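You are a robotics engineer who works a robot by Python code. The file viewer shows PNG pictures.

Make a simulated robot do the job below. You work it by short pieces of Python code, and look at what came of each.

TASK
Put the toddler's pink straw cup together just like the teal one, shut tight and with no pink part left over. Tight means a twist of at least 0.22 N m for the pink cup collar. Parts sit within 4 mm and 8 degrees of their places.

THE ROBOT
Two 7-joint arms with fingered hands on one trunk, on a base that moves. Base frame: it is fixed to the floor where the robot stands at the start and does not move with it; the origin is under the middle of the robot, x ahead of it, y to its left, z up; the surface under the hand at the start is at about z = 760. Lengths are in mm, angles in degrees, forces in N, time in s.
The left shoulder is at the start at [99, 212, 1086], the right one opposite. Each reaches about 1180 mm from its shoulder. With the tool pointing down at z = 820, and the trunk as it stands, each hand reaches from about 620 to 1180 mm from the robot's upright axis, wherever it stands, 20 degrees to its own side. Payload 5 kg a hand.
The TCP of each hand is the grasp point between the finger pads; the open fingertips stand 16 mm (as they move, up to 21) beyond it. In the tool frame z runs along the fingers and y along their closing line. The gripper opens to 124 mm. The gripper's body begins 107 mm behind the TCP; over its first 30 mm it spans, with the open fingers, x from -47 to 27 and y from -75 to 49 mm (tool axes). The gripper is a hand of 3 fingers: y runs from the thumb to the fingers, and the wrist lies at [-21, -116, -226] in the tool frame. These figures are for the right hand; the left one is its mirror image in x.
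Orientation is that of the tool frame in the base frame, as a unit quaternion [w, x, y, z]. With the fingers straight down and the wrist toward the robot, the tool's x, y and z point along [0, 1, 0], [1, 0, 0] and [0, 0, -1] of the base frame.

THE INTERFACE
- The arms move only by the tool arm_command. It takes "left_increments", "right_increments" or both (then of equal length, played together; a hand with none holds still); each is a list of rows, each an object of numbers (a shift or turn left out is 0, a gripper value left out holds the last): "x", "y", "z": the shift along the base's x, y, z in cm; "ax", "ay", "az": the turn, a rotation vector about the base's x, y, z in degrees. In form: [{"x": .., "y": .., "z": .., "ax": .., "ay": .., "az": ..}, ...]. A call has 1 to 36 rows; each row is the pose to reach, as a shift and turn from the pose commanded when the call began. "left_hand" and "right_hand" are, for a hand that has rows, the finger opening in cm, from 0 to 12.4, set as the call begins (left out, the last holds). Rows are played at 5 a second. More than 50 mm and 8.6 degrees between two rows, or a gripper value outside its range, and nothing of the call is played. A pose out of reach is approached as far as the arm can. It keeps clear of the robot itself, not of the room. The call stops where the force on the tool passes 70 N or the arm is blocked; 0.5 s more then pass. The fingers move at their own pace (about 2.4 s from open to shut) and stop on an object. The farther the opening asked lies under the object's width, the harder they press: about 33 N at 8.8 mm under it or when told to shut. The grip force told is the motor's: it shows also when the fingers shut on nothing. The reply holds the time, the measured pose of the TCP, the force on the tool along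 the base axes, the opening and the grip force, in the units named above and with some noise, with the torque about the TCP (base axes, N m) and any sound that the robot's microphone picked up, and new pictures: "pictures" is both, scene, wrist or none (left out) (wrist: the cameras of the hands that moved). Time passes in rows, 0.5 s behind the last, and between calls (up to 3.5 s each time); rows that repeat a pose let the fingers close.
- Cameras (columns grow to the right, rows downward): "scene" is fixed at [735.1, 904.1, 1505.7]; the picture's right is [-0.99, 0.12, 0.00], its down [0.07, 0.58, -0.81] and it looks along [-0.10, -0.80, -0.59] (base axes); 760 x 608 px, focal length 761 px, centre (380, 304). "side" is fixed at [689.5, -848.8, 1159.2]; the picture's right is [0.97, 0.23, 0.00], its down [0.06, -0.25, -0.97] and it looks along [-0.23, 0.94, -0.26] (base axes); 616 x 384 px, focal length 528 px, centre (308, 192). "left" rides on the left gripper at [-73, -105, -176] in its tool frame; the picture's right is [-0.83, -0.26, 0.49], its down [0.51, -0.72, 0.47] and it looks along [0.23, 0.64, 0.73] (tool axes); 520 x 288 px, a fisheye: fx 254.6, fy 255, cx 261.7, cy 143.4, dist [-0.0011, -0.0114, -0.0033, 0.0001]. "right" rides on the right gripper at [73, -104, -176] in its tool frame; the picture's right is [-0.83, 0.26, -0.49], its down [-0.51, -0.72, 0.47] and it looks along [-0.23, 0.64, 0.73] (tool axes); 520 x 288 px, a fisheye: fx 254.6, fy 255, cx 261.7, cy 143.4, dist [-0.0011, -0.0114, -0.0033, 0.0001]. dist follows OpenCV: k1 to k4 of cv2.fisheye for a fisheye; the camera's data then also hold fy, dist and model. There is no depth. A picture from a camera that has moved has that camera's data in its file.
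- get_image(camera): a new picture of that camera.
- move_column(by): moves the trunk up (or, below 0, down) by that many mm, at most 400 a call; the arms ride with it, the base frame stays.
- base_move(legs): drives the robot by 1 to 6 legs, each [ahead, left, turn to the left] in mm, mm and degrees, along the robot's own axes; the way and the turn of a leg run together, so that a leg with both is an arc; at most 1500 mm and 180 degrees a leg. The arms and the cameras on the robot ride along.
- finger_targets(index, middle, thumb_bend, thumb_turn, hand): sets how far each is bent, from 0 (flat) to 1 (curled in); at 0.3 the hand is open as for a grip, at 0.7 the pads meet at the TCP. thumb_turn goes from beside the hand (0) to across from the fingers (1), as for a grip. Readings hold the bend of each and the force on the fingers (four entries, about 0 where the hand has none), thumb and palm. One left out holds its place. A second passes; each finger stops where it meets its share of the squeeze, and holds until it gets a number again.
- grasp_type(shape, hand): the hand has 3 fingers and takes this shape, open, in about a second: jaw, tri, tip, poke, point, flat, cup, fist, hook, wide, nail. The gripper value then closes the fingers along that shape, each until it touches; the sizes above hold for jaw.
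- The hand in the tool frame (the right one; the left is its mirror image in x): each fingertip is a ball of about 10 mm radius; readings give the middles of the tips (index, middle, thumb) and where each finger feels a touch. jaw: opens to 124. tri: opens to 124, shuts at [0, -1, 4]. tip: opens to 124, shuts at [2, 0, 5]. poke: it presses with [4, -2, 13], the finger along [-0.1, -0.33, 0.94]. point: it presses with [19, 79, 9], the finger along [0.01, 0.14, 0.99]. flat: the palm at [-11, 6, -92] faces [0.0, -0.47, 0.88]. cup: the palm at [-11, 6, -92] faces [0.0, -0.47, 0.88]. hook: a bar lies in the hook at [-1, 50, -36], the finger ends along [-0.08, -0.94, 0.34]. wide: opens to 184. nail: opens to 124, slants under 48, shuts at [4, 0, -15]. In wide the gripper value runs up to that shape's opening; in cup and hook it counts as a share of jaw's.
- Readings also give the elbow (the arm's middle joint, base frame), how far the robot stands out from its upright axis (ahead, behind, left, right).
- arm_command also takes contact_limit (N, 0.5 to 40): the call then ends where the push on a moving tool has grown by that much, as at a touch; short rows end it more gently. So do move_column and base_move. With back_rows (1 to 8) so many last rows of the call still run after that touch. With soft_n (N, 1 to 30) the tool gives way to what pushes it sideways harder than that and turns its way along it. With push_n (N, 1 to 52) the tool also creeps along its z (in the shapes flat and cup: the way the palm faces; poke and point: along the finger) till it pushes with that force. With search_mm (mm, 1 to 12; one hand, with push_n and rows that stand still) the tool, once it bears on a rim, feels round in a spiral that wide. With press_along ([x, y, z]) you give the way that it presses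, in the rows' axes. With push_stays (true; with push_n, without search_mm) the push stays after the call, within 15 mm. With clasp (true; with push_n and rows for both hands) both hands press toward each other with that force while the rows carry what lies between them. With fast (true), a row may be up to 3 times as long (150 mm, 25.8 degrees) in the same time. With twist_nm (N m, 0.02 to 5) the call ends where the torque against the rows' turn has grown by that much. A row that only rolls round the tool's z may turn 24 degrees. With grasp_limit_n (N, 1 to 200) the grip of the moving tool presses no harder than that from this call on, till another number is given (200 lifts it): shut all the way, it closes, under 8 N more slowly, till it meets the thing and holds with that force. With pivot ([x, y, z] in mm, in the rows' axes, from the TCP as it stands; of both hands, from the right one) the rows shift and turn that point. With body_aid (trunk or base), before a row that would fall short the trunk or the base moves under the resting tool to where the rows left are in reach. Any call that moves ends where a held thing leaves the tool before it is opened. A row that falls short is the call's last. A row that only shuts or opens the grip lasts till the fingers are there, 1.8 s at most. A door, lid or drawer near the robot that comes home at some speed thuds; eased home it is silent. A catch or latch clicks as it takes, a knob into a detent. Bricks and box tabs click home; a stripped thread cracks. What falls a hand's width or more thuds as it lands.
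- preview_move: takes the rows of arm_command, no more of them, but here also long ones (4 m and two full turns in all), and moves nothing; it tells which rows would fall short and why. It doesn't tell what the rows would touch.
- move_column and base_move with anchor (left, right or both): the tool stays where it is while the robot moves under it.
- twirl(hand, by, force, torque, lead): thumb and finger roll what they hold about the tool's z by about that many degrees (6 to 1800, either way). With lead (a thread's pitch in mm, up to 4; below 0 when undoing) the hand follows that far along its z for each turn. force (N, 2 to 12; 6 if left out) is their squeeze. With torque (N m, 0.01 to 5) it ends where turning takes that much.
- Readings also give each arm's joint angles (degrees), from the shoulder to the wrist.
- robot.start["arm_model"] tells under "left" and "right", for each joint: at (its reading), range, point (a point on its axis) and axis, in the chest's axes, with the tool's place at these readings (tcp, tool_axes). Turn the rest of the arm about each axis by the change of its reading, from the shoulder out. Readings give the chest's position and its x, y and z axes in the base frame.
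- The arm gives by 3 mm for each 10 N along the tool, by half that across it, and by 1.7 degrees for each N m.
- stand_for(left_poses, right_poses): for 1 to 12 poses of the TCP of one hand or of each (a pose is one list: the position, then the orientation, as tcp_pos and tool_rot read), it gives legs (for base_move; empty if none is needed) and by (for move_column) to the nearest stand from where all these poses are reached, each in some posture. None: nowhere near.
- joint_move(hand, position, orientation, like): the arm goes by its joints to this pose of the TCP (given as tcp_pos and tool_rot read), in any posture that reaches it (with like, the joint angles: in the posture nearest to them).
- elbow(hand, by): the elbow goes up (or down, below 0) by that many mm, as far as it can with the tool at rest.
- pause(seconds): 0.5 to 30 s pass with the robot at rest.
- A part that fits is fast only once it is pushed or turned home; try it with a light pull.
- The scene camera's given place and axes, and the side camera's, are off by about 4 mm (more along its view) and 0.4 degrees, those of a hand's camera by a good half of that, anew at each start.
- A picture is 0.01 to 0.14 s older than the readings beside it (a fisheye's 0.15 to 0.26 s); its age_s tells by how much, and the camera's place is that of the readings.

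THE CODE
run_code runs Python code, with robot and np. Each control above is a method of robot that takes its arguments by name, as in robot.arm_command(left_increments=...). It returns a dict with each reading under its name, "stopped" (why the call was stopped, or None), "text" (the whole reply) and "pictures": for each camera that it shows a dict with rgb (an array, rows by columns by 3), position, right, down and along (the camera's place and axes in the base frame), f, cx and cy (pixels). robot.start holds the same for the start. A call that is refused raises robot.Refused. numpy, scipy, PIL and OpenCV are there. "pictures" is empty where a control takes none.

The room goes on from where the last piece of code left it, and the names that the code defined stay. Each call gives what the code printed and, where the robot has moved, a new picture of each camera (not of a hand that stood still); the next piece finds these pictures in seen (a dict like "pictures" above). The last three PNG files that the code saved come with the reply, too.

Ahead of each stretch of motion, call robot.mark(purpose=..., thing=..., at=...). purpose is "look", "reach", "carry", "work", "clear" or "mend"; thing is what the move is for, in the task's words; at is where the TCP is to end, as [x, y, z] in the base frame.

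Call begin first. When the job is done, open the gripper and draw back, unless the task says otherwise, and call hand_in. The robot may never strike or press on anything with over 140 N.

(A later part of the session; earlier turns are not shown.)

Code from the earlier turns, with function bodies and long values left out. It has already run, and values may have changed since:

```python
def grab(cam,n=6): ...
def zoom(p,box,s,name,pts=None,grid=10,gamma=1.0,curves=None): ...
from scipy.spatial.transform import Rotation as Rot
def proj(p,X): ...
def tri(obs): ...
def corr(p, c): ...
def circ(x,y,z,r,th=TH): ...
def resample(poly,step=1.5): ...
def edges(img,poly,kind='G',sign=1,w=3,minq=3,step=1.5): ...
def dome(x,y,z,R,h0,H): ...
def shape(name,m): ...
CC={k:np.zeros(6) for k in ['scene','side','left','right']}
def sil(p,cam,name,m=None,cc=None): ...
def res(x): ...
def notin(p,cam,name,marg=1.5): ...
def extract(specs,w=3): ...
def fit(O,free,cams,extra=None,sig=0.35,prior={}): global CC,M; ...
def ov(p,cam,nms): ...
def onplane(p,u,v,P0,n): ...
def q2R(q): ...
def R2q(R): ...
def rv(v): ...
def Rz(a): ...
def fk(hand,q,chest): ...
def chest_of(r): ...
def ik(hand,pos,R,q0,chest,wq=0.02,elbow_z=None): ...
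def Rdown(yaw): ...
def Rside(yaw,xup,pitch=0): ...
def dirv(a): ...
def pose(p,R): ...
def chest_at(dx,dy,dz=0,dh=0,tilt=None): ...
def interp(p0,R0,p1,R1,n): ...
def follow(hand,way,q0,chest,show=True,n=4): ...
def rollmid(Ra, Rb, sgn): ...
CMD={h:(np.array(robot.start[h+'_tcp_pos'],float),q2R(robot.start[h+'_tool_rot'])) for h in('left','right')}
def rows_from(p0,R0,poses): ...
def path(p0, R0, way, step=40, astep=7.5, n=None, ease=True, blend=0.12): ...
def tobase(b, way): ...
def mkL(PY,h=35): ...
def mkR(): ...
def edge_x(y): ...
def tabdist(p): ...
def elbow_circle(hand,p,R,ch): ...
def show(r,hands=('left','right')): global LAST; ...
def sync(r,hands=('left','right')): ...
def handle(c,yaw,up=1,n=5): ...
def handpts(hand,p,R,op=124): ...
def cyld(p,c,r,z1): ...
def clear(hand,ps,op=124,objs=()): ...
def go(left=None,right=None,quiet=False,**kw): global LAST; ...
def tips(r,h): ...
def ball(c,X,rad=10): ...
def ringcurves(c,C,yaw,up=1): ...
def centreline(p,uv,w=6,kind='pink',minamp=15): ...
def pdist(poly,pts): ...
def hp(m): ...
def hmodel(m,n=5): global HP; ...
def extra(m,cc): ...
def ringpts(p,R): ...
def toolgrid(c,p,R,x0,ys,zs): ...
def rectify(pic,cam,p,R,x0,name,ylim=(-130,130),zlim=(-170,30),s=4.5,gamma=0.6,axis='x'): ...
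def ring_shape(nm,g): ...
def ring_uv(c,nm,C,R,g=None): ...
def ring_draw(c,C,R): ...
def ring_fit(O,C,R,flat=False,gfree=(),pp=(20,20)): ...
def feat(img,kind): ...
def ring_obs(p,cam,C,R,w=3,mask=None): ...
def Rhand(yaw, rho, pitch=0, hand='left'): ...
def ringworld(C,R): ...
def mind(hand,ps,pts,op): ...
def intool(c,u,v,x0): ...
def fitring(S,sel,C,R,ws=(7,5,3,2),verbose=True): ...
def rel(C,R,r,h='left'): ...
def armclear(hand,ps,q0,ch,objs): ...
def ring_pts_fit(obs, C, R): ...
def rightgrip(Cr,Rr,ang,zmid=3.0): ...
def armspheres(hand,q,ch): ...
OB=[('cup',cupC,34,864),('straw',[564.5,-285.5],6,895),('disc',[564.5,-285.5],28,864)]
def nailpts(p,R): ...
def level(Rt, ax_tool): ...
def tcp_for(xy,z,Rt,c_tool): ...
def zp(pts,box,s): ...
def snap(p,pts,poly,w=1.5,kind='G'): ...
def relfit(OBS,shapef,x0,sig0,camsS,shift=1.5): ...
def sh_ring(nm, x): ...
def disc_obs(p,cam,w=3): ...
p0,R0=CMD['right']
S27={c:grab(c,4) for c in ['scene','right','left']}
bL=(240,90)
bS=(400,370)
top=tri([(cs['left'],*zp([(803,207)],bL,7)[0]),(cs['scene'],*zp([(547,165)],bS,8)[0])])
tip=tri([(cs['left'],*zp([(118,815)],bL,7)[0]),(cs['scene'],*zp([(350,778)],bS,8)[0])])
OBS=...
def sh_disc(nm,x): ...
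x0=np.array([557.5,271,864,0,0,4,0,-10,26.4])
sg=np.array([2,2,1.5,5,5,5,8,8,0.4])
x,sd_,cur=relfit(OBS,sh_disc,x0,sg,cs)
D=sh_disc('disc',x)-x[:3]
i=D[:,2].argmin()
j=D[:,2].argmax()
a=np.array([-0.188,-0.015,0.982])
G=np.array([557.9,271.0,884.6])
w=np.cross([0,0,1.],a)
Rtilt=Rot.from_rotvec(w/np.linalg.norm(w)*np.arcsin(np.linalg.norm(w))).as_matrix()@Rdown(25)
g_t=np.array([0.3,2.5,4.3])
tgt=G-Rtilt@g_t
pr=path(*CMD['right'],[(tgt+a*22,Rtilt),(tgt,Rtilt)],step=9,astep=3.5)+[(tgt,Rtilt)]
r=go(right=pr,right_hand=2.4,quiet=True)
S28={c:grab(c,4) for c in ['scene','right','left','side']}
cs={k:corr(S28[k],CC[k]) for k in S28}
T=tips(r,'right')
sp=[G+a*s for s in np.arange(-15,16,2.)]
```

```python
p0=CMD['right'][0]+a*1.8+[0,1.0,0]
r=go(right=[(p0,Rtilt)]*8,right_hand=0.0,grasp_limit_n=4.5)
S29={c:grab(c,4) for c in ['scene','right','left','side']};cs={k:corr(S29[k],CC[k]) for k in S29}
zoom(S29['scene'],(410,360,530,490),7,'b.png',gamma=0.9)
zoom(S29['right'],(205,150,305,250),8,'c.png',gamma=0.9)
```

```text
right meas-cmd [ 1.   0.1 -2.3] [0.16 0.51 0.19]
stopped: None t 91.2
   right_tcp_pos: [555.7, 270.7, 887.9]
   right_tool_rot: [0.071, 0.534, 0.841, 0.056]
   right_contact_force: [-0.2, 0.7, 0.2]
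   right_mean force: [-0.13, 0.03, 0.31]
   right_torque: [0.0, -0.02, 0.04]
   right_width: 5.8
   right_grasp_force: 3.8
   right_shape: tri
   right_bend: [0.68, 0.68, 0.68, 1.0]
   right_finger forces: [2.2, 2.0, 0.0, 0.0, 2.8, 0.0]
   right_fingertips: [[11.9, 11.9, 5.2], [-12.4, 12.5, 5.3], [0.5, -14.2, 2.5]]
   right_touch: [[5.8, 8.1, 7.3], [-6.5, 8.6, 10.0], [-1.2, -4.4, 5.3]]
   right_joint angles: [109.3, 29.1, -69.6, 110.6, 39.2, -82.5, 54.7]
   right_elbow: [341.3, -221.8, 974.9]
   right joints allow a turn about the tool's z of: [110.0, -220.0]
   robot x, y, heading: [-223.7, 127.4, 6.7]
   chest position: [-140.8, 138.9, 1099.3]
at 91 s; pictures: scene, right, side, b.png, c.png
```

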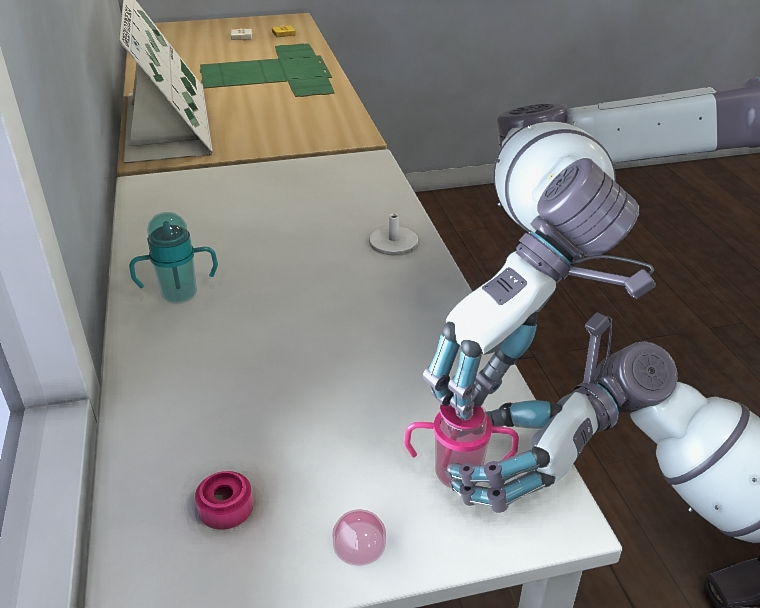

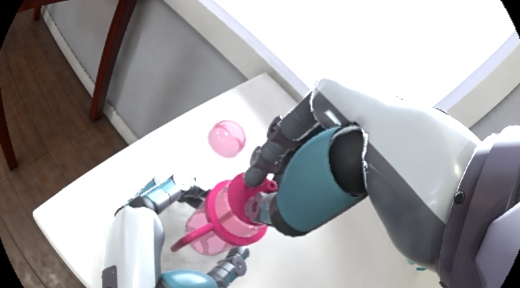

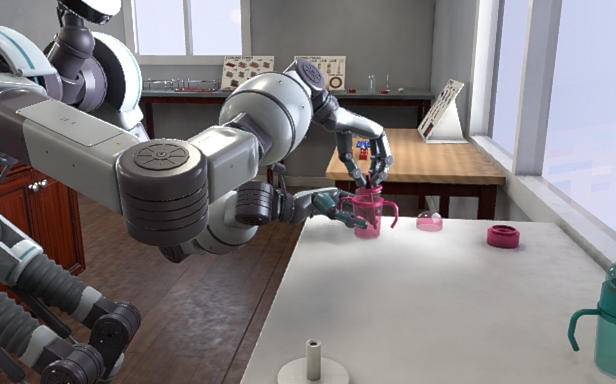

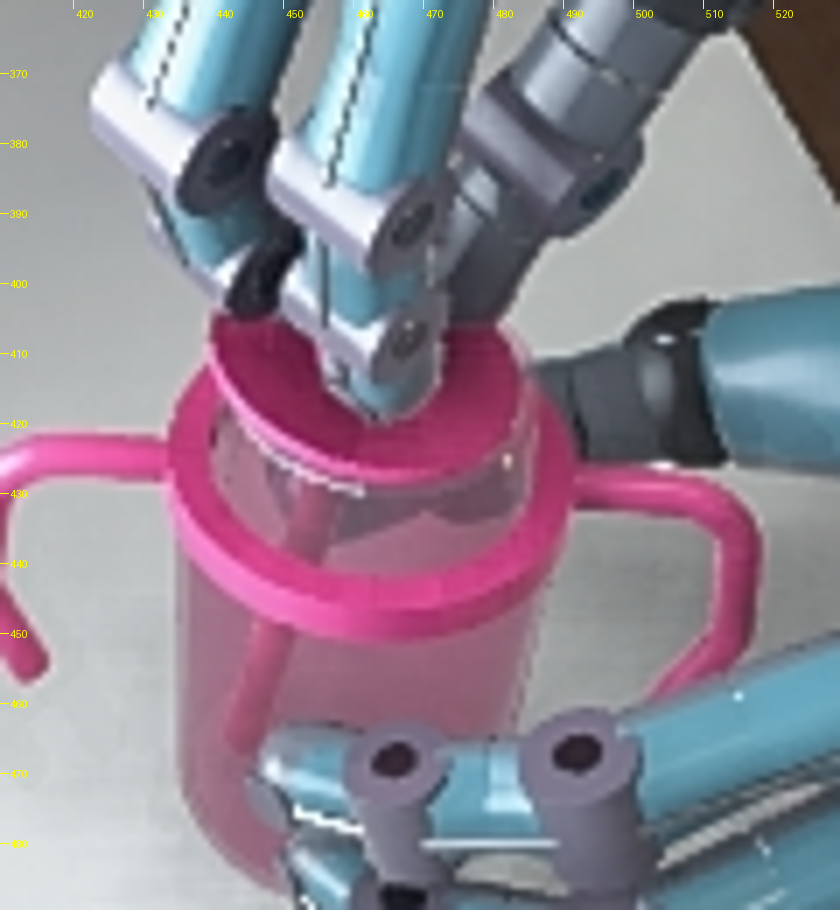

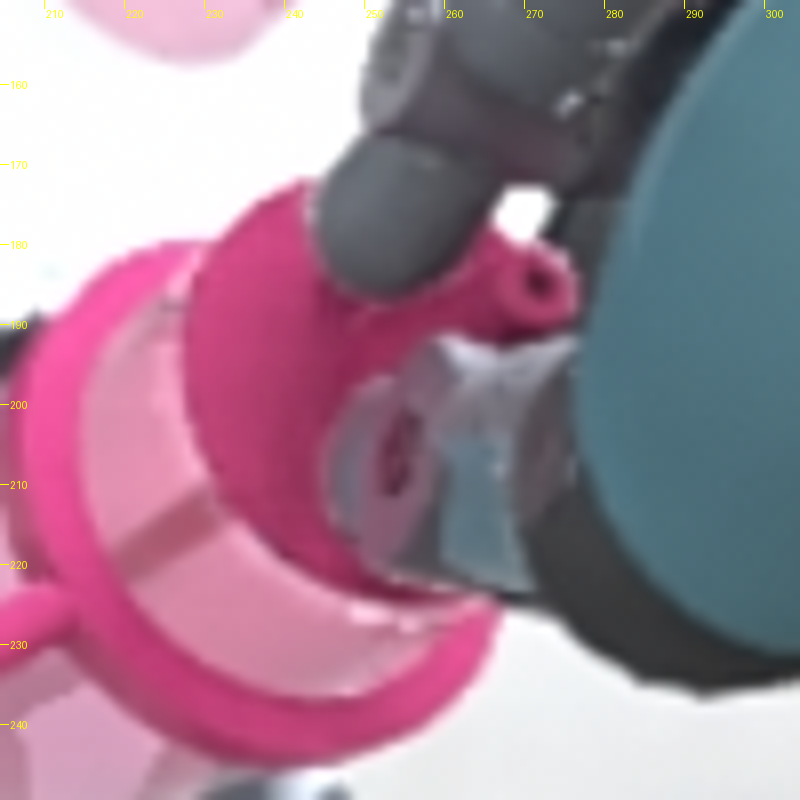

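```python
pl=grab('left',6); ps=grab('scene',6); pr=grab('right',6)
zoom(pl,(240,70,380,230),6,'l.png'); zoom(ps,(400,360,530,490),6,'s.png'); zoom(pr,(190,120,330,270),6,'r.png')
```

```text
at 91 s; pictures: l.png, s.png, r.png
```

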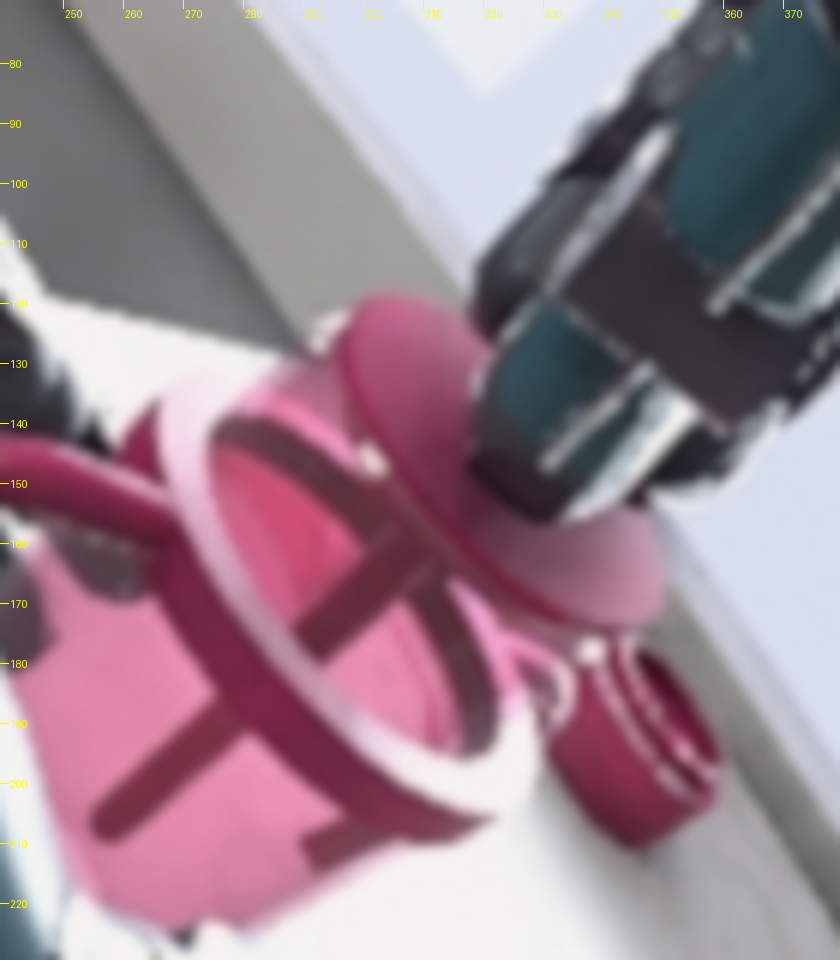

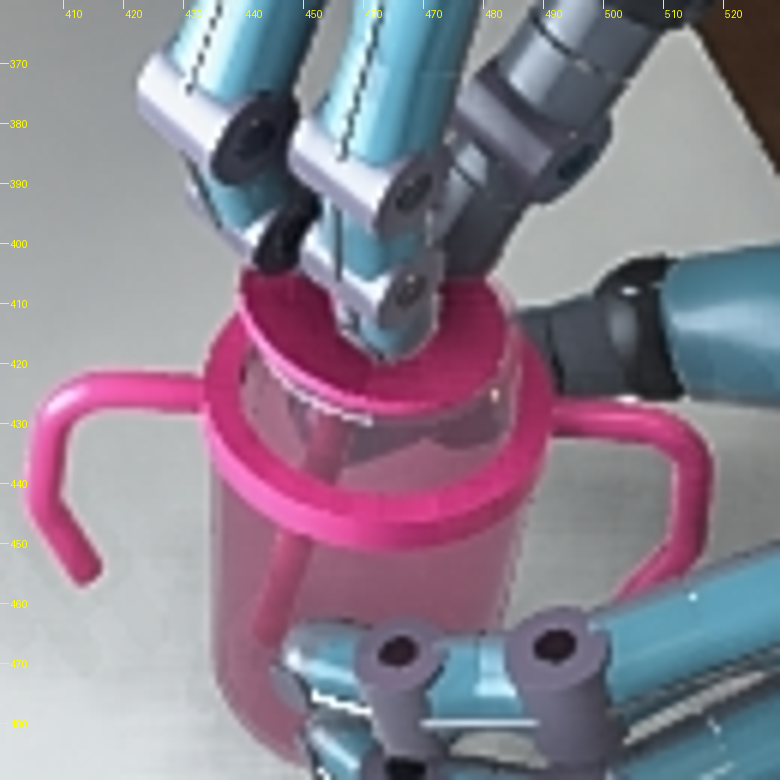

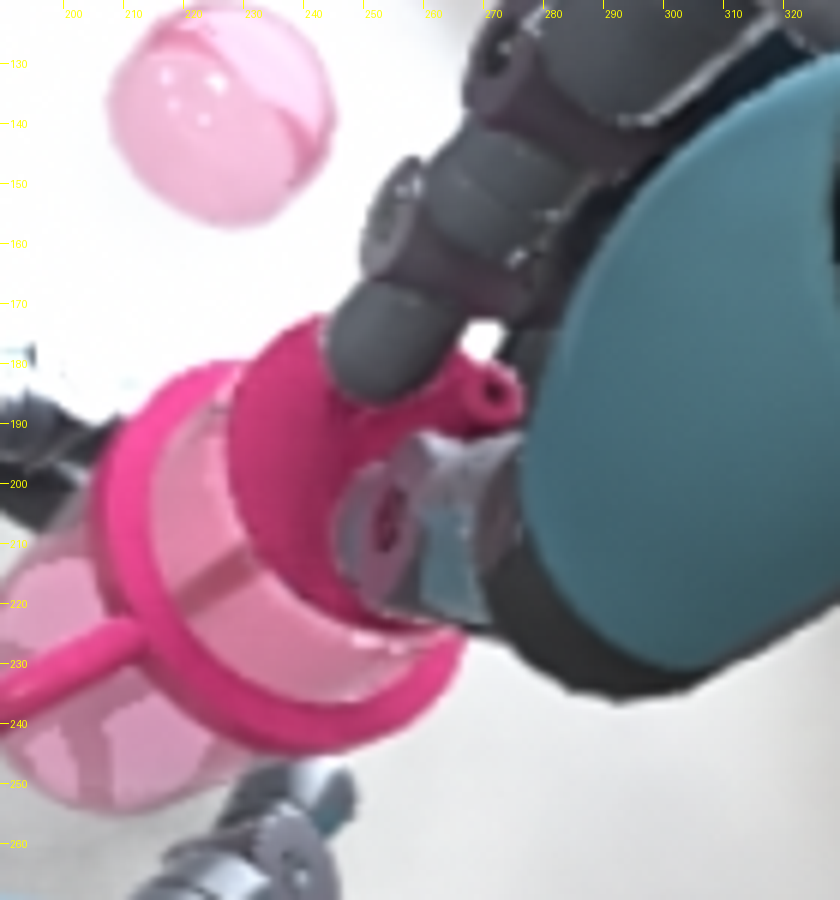

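```python
c_t=np.array([0,2.5,20.])
p0,R0=CMD['right']
D0=p0+R0@c_t
R1=Rdown(25)
D1=D0+np.array([-3.5,-0.5,7.5])
print(D0,D1, D1-R1@c_t)
from scipy.spatial.transform import Rotation as Rot, Slerp
sl=Slerp([0,1],Rot.from_matrix([R0,R1]))
poses=[]
for s,dz,sx in [(0.0,2.5,0),(0.15,5.0,0.15),(0.45,6.5,0.45),(0.8,7.3,0.8),(1,7.5,1),(1,7.5,1)]:
    R=sl(s).as_matrix(); D=D0+np.array([-3.5*sx,-0.5*sx,dz]); poses.append((D-R@c_t,R))
robot.mark(purpose='mend',thing='pink straw with spout',at=[float(v) for v in poses[-1][0]])
r=go(right=poses)
pl=grab('left',6); ps=grab('scene',6); pr=grab('right',6)
zoom(pl,(240,70,380,230),6,'l.png'); zoom(ps,(400,360,530,490),6,'s.png'); zoom(pr,(190,120,330,270),6,'r.png')
```

```text
[560.64 271.94 870.97] [557.14 271.44 878.47] [554.87 270.38 898.47]
right meas-cmd [-0.8 -0.5 -2.6] [ 0.21  0.54 -0.09]
stopped: None t 92.5
   right_tcp_pos: [554.1, 269.9, 895.9]
   right_tool_rot: [-0.005, 0.538, 0.843, -0.001]
   right_contact_force: [0.1, -0.5, 0.0]
   right_torque: [0.02, 0.0, -0.04]
   right_width: 5.8
   right_grasp_force: 4.3
   right_shape: tri
   right_bend: [0.68, 0.68, 0.68, 1.0]
   right_finger forces: [2.0, 1.5, 0.0, 0.0, 2.6, 0.0]
   right_fingertips: [[11.9, 11.9, 5.2], [-12.1, 12.3, 3.5], [0.5, -14.2, 2.5]]
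   right_touch: [[6.1, 7.6, 6.7], [-6.6, 7.2, 7.8], [0.1, -5.4, 6.1]]
   right_joint angles: [110.8, 27.0, -66.6, 104.2, 51.2, -85.8, 50.7]
   right_elbow: [349.6, -203.6, 986.3]
   right joints allow a turn about the tool's z of: [130.0, -200.0]
   robot x, y, heading: [-223.7, 127.4, 6.7]
   chest position: [-140.7, 138.9, 1099.3]
at 93 s; pictures: scene, right, side, l.png, s.png, r.png
```

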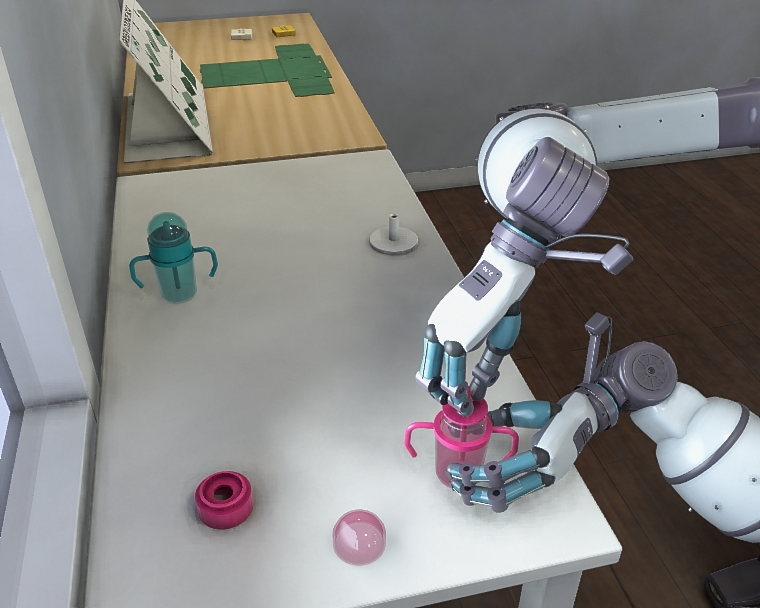

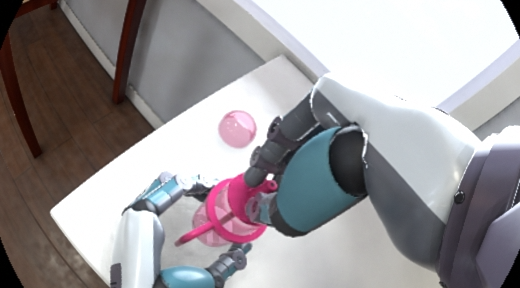

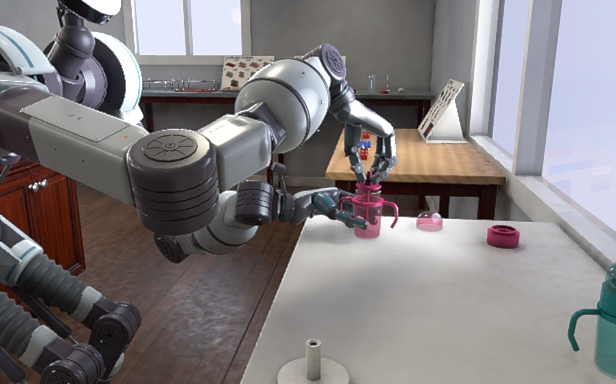

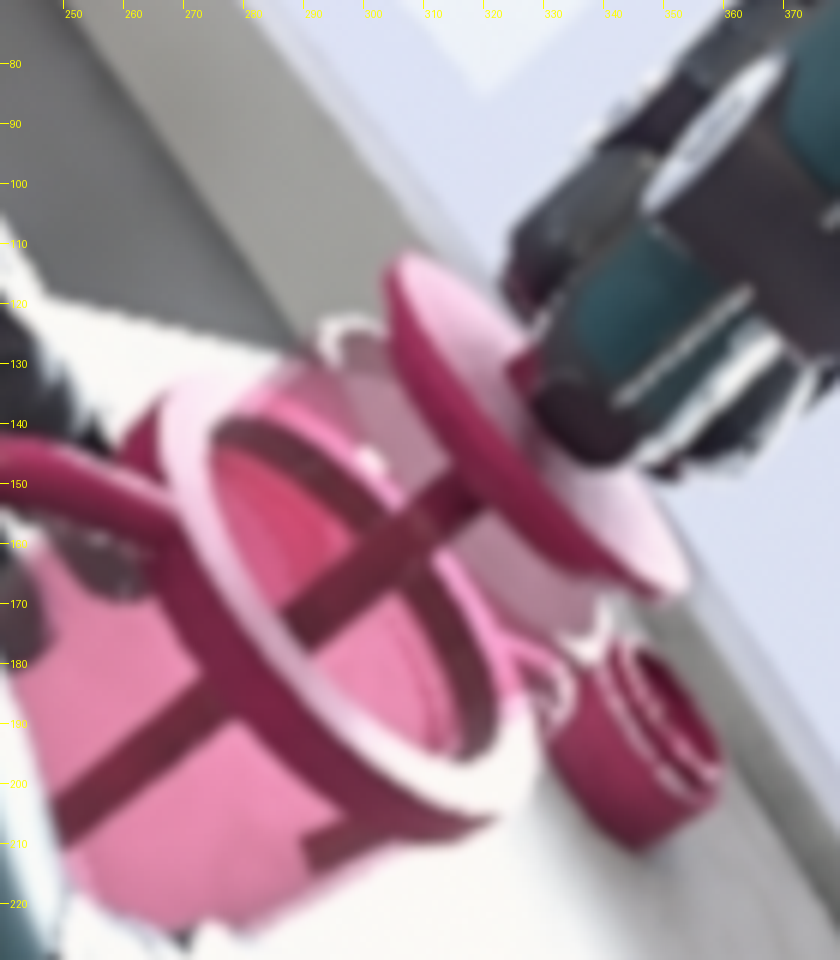

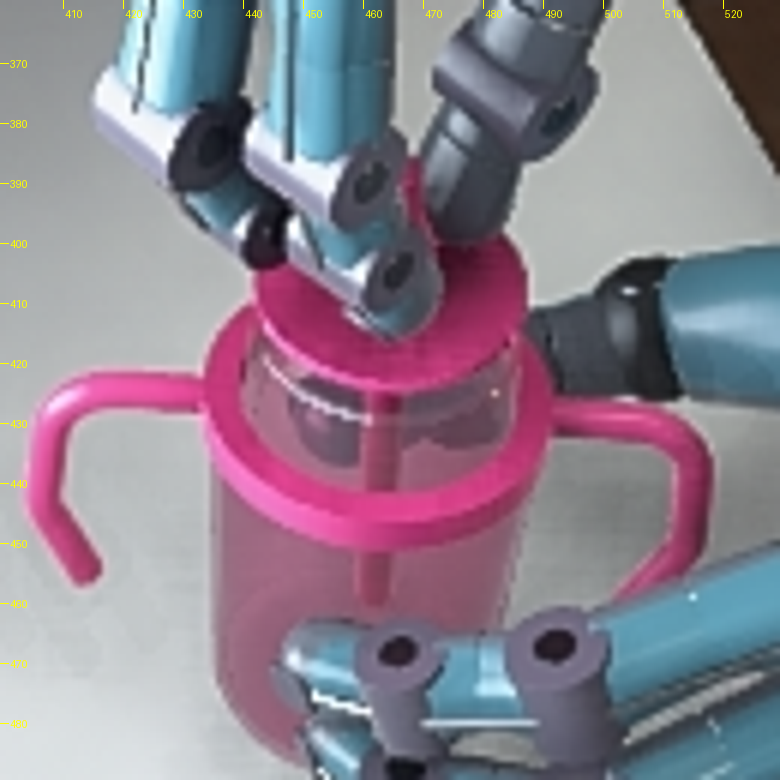

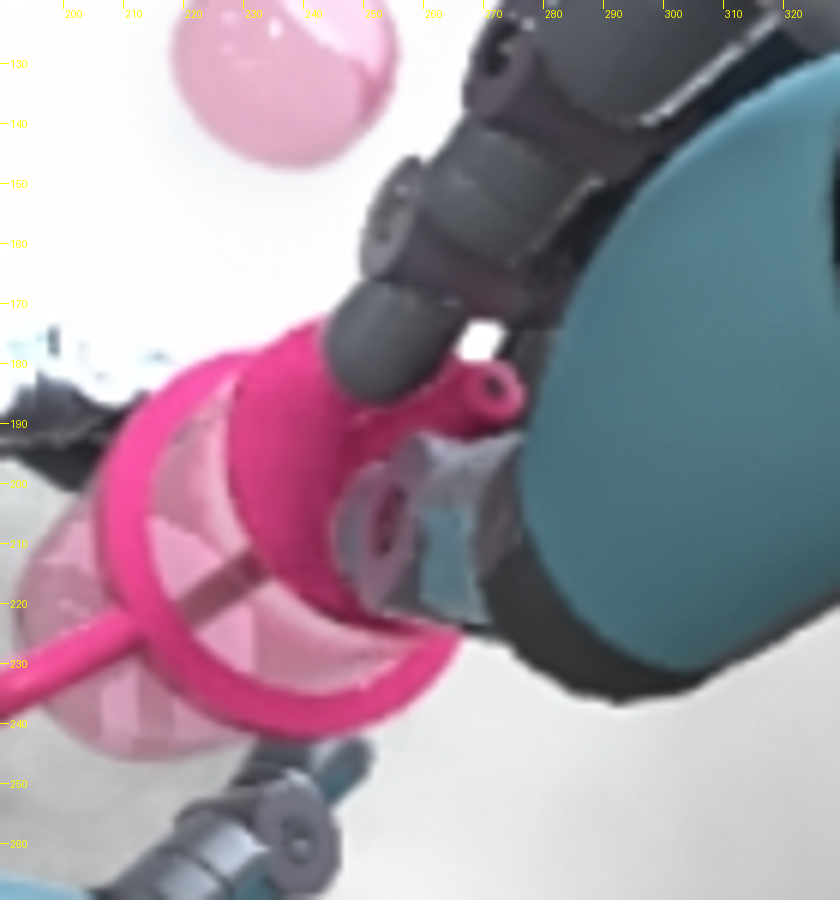

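```python
from scipy.optimize import least_squares
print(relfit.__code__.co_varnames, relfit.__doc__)
try:
    print(list(OBS.keys()) if isinstance(OBS,dict) else OBS[:1])
except Exception as e: print(e)
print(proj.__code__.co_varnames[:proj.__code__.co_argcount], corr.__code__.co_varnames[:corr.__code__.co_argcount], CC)
zoom(pl,(280,100,370,190),10,'l.png'); zoom(ps,(425,385,505,455),11,'s.png')
```

```text
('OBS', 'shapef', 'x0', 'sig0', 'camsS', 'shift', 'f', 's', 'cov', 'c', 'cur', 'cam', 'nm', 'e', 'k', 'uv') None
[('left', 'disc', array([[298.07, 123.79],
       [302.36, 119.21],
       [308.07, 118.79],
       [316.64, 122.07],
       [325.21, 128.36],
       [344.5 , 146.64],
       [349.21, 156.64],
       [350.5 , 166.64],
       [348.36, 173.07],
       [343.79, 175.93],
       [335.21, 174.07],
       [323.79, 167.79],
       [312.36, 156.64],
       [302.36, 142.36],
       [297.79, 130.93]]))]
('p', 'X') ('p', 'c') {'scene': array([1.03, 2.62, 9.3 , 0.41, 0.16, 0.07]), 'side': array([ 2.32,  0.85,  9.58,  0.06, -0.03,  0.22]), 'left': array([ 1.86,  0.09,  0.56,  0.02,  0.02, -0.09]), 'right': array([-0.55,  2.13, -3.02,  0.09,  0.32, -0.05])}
at 93 s; pictures: l.png, s.png
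```

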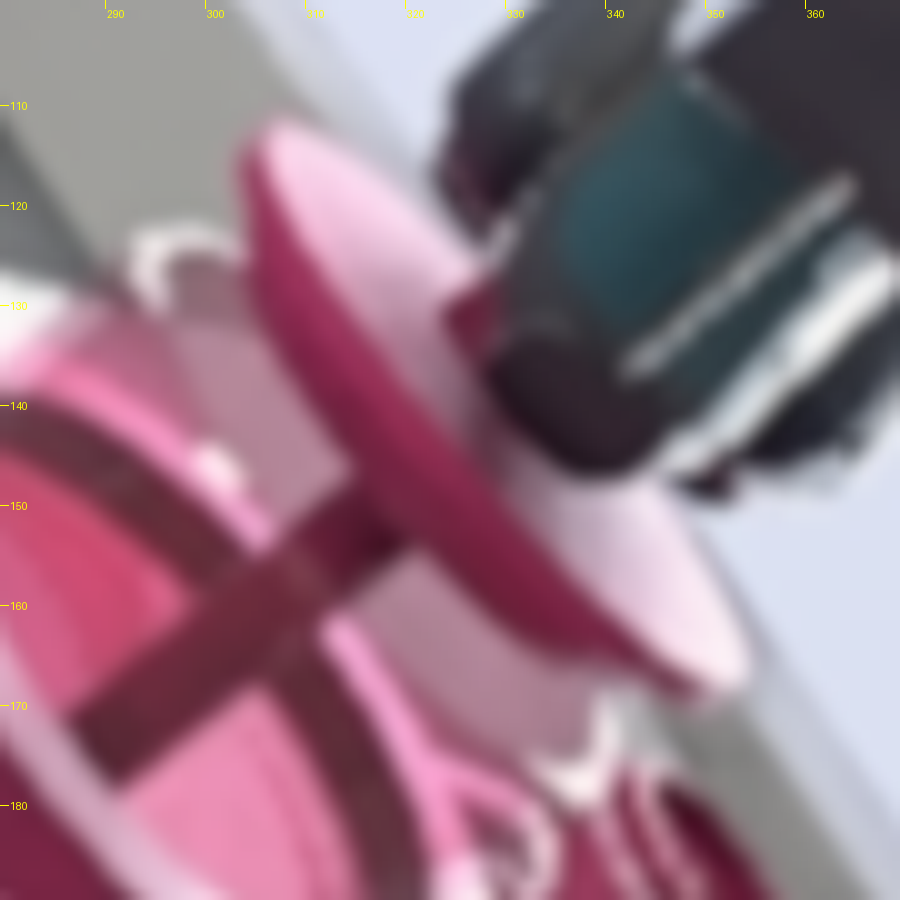

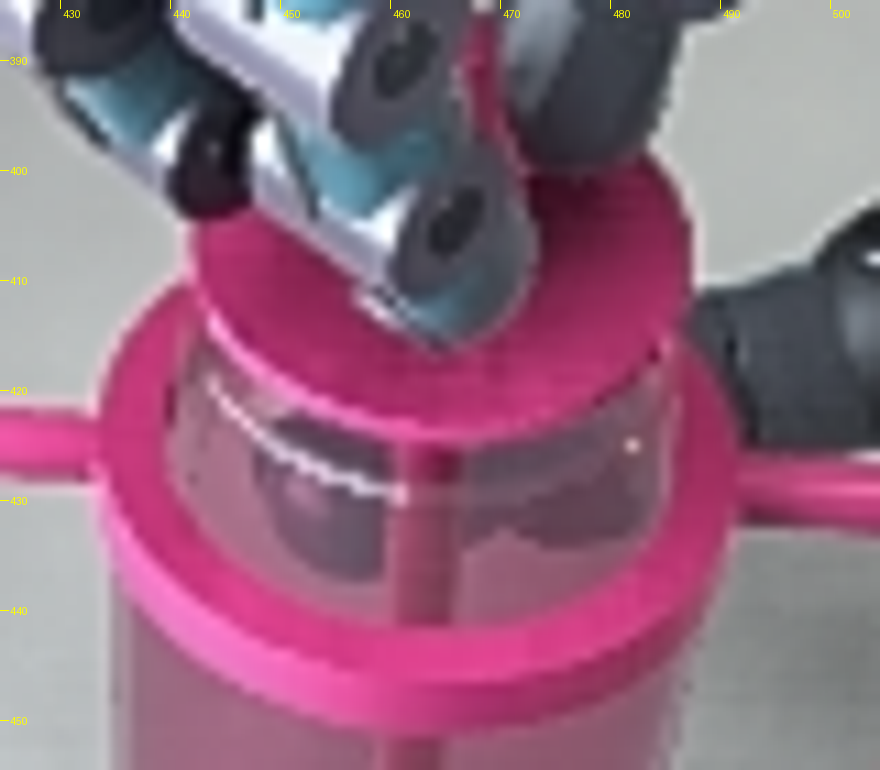

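```python
from scipy.spatial import ConvexHull
def ring3(c,ax,rr,h=0.,n=90):
    ax=np.array(ax,float); ax/=np.linalg.norm(ax)
    u=np.cross([0,1,0],ax); u/=np.linalg.norm(u); v=np.cross(ax,u)
    t=np.linspace(0,2*np.pi,n+1)
    return np.array(c)+h*ax+rr*(np.outer(np.cos(t),u)+np.outer(np.sin(t),v))
def dpoly(P,uv):
    A=P[:-1];B=P[1:];d=B-A
    out=[]
    for q in uv:
        t=np.clip(((q-A)*d).sum(1)/np.maximum((d*d).sum(1),1e-9),0,1)
        n=A+t[:,None]*d-q; k=np.argmin((n*n).sum(1))
        s=np.sign(d[k,0]*n[k,1]-d[k,1]*n[k,0])
        out.append(s*np.linalg.norm(n[k]))
    return np.array(out)
def pj(cam,X): return np.array(proj(cam,X)).reshape(-1,2) if np.array(proj(cam,X)).shape[-1]==2 else np.array(proj(cam,X)).T
def hull(uv):
    h=ConvexHull(uv); v=uv[h.vertices]; return np.vstack([v,v[:1]])
def rfit(obs,shapef,x0,sig,cams,shift=1.5):
    names=list(cams); n=len(x0); x0=np.array(x0,float); sig=np.array(sig,float)
    def f(x):
        S=shapef(x[:n]); e=[]
        for cam,nm,uv in obs:
            k=names.index(cam); P=pj(cams[cam],S[nm])+x[n+2*k:n+2*k+2]
            if nm.endswith('H'): P=hull(P)
            e.append(dpoly(P,uv)/0.5)
        return np.concatenate(e+[(x[:n]-x0)/sig,x[n:]/shift])
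    s=least_squares(f,np.r_[x0,np.zeros(2*len(names))],diff_step=None,x_scale=1.0,loss='soft_l1')
    cov=np.linalg.inv(s.jac.T@s.jac)
    print('x',np.round(s.x,2)); print('sd',np.round(np.sqrt(np.diag(cov))[:n],2),'rms',np.sqrt(np.mean(s.fun**2))*0.5)
    S=shapef(s.x[:n]); cur={}
    for k,cam in enumerate(names):
        cur[cam]=[ (hull(pj(cams[cam],S[nm])) if nm.endswith('H') else pj(cams[cam],S[nm]))+s.x[n+2*k:n+2*k+2] for nm in S]
    return s.x,cur
neckL=zp([(267,365),(280,345),(320,342),(360,355),(660,760),(655,795),(630,805),(602,785),(285,410)],(260,80),8)
neckS=zp([(343,190),(380,148),(430,130),(480,127),(540,140),(600,172),(635,210),(350,285),(390,325),(430,345),(470,357)],(395,380),7)
dL=zp([(280,120),(330,140),(400,195),(460,255),(680,510),(730,600),(750,660),(735,690),(700,685),(620,620),(520,510),(420,390),(330,265),(265,165)],(280,100),10)
dS=zp([(190,255),(205,320),(260,385),(340,425),(440,443),(540,428),(620,385),(675,325),(695,260),(680,200),(655,160)],(425,385),11)
obs=[('left','neck',neckL),('scene','neck',neckS),('left','top',dL),('scene','discH',dS)]
def shp(x):
    N=np.array(x[:3]); D=N+x[3:6]; ax=[x[6]/57.3,x[7]/57.3,1]
    return {'neck':ring3(N,[0,0,1],x[8]),'top':ring3(D,ax,x[9]),'discH':np.vstack([ring3(D,ax,x[9]),ring3(D,ax,x[9],-2)])}
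cams={'left':corr(pl,CC['left']),'scene':corr(ps,CC['scene'])}
x,cur=rfit(obs,shp,[558,271,863.7,0,0,12,0,0,26.8,26.4],[2,2,2,9,9,9,9,9,.4,.4],cams)
zoom(pl,(280,100,370,190),10,'l.png',curves=cur['left']); zoom(ps,(425,385,505,455),11,'s.png',curves=cur['scene'])
```

```text
x [557.44 270.75 864.57   0.36   0.25  11.93   1.37   1.89  26.82  26.66   1.1    0.08   0.11   0.82]
sd [1.07 0.99 1.05 0.44 0.36 0.25 0.49 0.42 0.18 0.2 ] rms 0.3597294282677635
at 93 s; pictures: l.png, s.png
```

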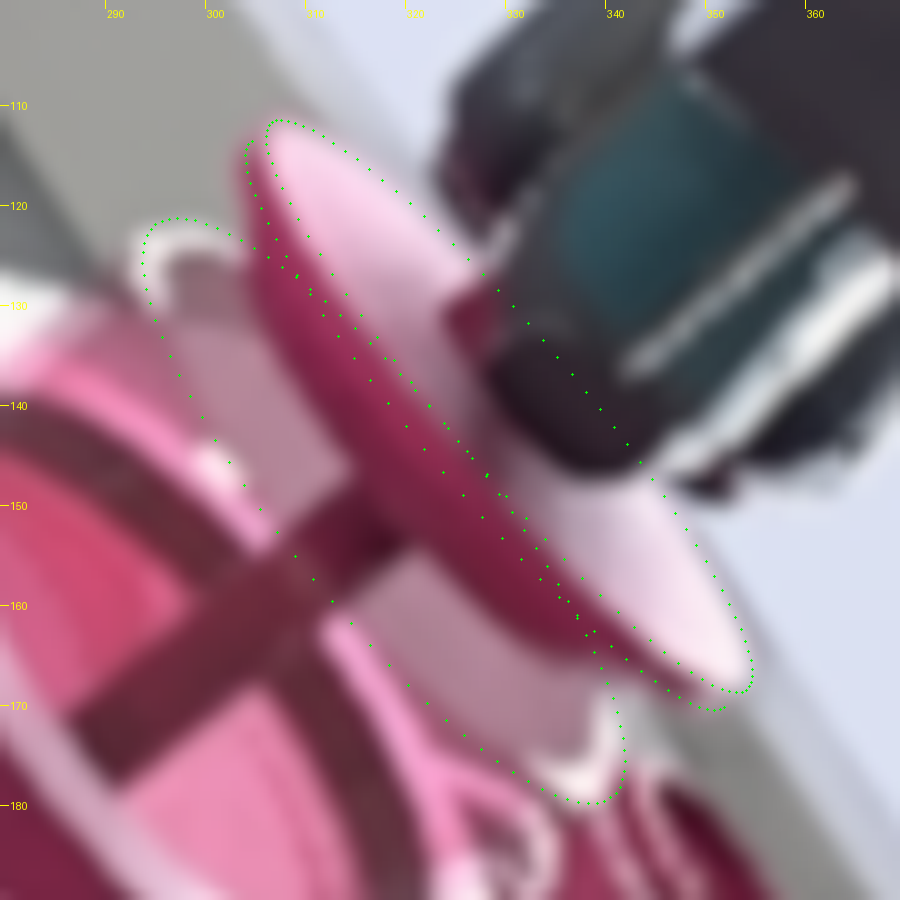

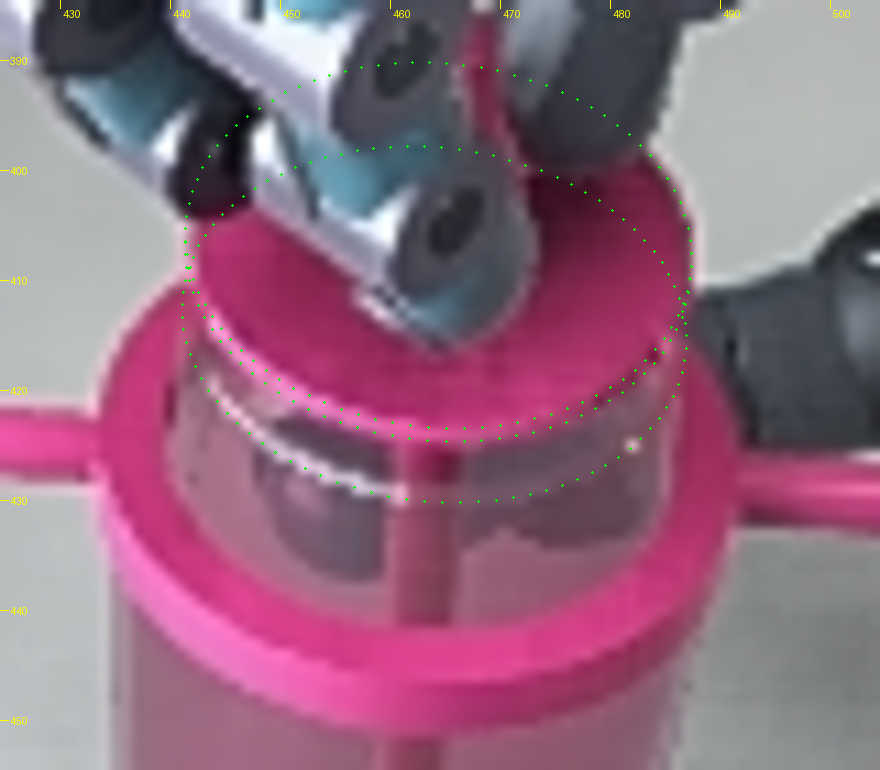

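```python
p0,R0=CMD['right']; D0=p0+R0@c_t
axd=np.array([1.1/57.3,1.5/57.3,1]); axd/=np.linalg.norm(axd)
w=np.cross(axd,[0,0,1]); Rc=Rot.from_rotvec(w).as_matrix()
poses=[]
for k,dz in enumerate([2,4,6,7.5,9,10,11,12,13]):
    s=min(1,(k+1)/2); R=Rot.from_rotvec(w*s).as_matrix()@R0
    poses.append((D0+np.array([-0.2*s,0.1*s,-dz])-R@c_t,R))
robot.mark(purpose='carry',thing='pink straw with spout',at=[float(v) for v in poses[-3][0]])
r=go(right=poses,contact_limit=2.0)
pl=grab('left',6); ps=grab('scene',6); pr=grab('right',6)
zoom(pl,(280,100,370,190),10,'l.png'); zoom(ps,(425,385,505,455),11,'s.png'); zoom(pr,(190,150,290,260),8,'r.png')
```

```text
right meas-cmd [-0.1 -1.   1.1] [0.17 0.31 0.01]
  (synced)
stopped: stopped in row 8 (right hand): the force on the tool changed by as much as was asked; the commanded pose now lies on the row's line, as far along as the tool got t 94.6
   right_tcp_pos: [554.2, 269.0, 886.5]
   right_tool_rot: [-0.002, 0.537, 0.843, 0.016]
   right_contact_force: [-0.2, -1.0, 1.4]
   right_torque: [0.02, 0.01, -0.01]
   right_width: 5.8
   right_grasp_force: 5.1
   right_shape: tri
   right_bend: [0.68, 0.69, 0.68, 1.0]
   right_finger forces: [2.0, 1.6, 0.0, 0.1, 3.0, 0.0]
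   right_fingertips: [[13.7, 11.4, 5.0], [-12.1, 12.3, 3.5], [0.5, -14.2, 2.5]]
   right_touch: [[7.0, 6.8, 7.0], [-6.0, 7.7, 9.9], [-0.4, -4.7, 5.8]]
   right_joint angles: [109.2, 27.9, -66.4, 105.6, 49.3, -83.9, 51.6]
   right_elbow: [345.2, -210.7, 973.2]
   right joints allow a turn about the tool's z of: [130.0, -210.0]
   robot x, y, heading: [-223.7, 127.4, 6.7]
   chest position: [-140.8, 138.9, 1099.3]
   stopped in row 8 (right hand): the force on the tool changed by as much as was asked; the commanded pose now lies on the row's line, as far along as the tool got
at 95 s; pictures: scene, right, side, l.png, s.png, r.png
```

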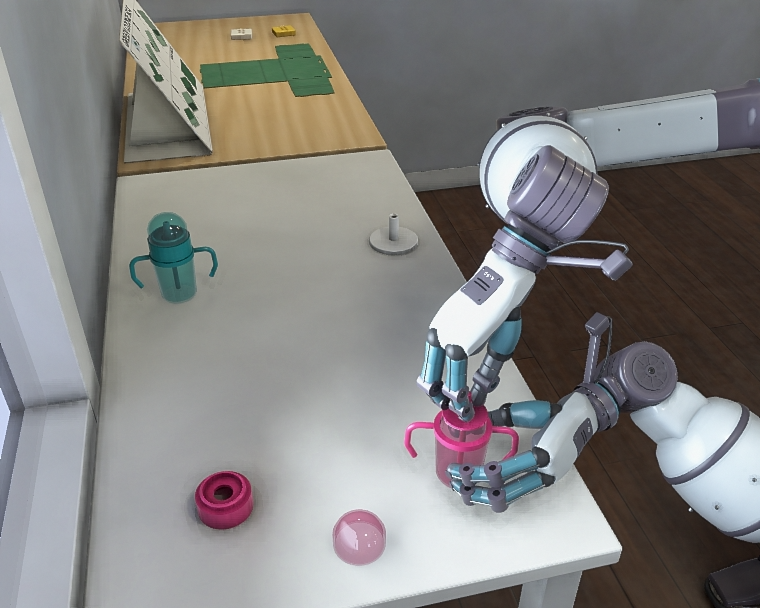

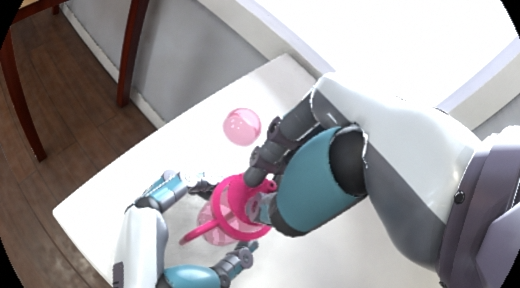

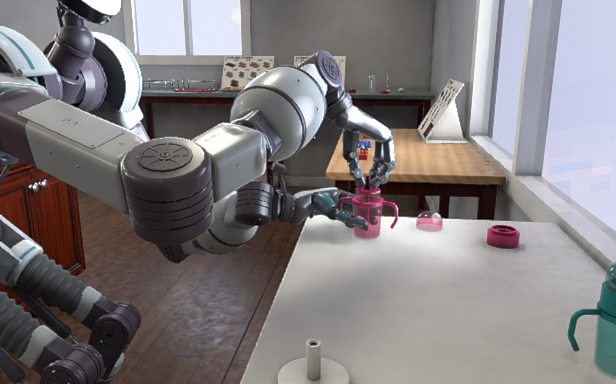

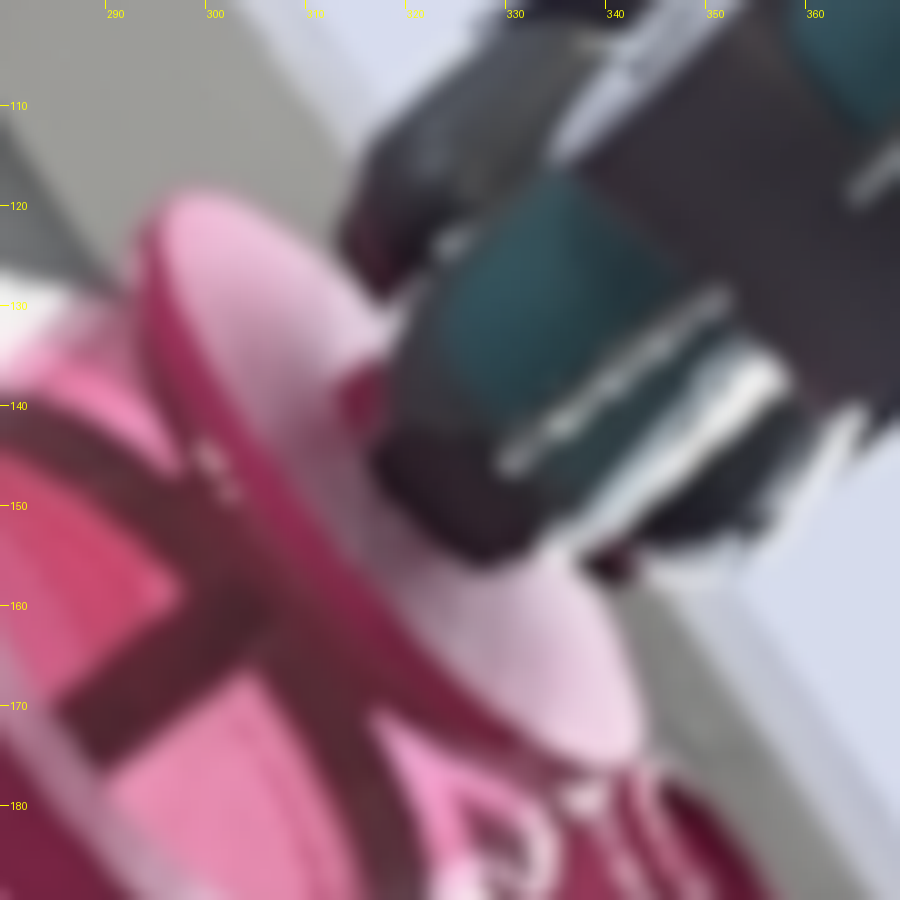

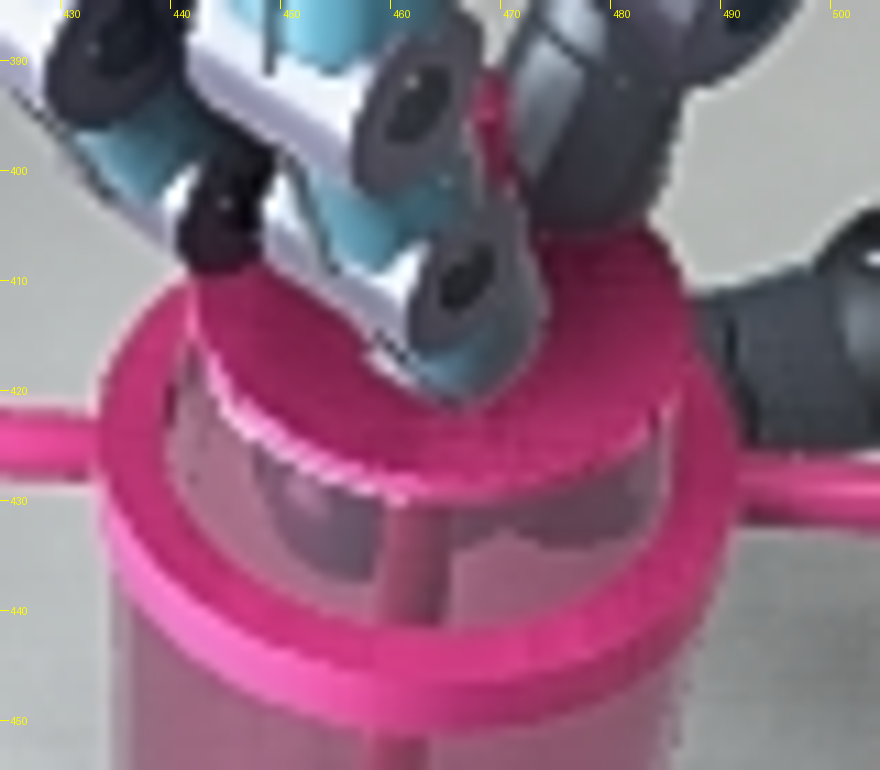

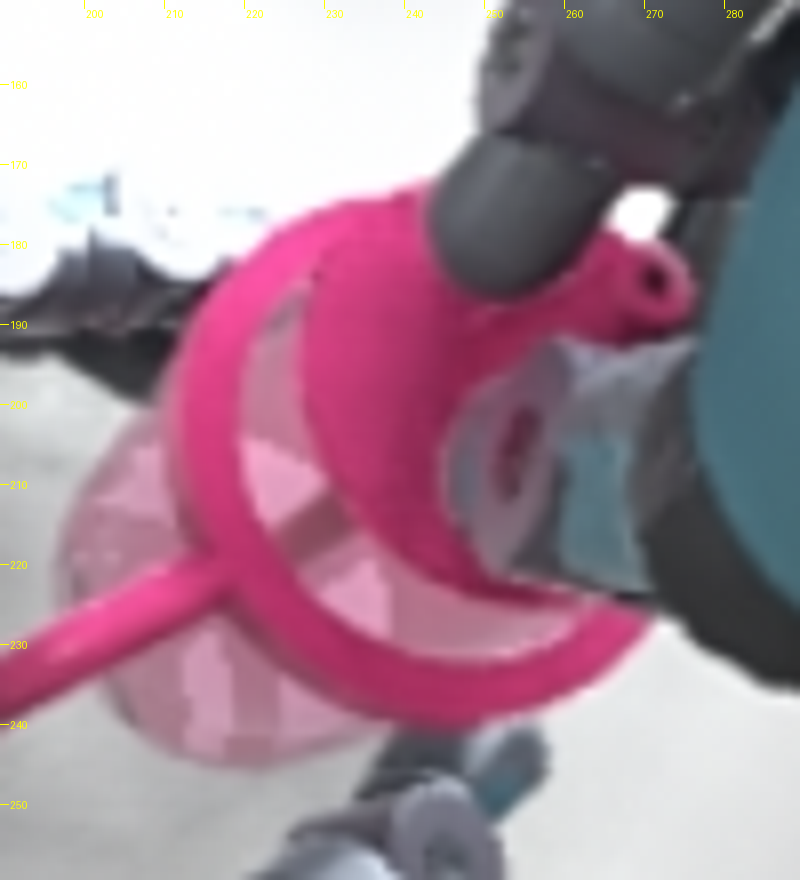

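```python
dL=zp([(165,225),(200,190),(260,205),(330,260),(370,305),(590,590),(630,670),(643,735),(610,768),(540,755),(450,695),(360,600),(260,460),(190,330)],(280,100),10)
dS=zp([(192,310),(215,390),(270,445),(350,485),(450,503),(550,487),(630,445),(680,385),(690,300),(660,240)],(425,385),11)
obs=[('left','neck',neckL),('scene','neck',neckS),('left','top',dL),('scene','discH',dS)]
cams={'left':corr(pl,CC['left']),'scene':corr(ps,CC['scene'])}
x,cur=rfit(obs,shp,[558,271,863.7,0,0,3,0,0,26.8,26.4],[2,2,2,9,9,9,9,9,.4,.4],cams)
zoom(pl,(280,100,370,190),10,'l.png',curves=cur['left']); zoom(ps,(425,385,505,455),11,'s.png',curves=cur['scene'])
```

```text
x [557.6  270.87 864.32  -0.34   0.72   2.28  -0.75  -1.17  26.85  26.57   1.36   0.02   0.3    0.61]
sd [1.08 0.99 1.06 0.44 0.38 0.26 0.54 0.49 0.18 0.21] rms 0.3739941791380539
at 95 s; pictures: l.png, s.png
```

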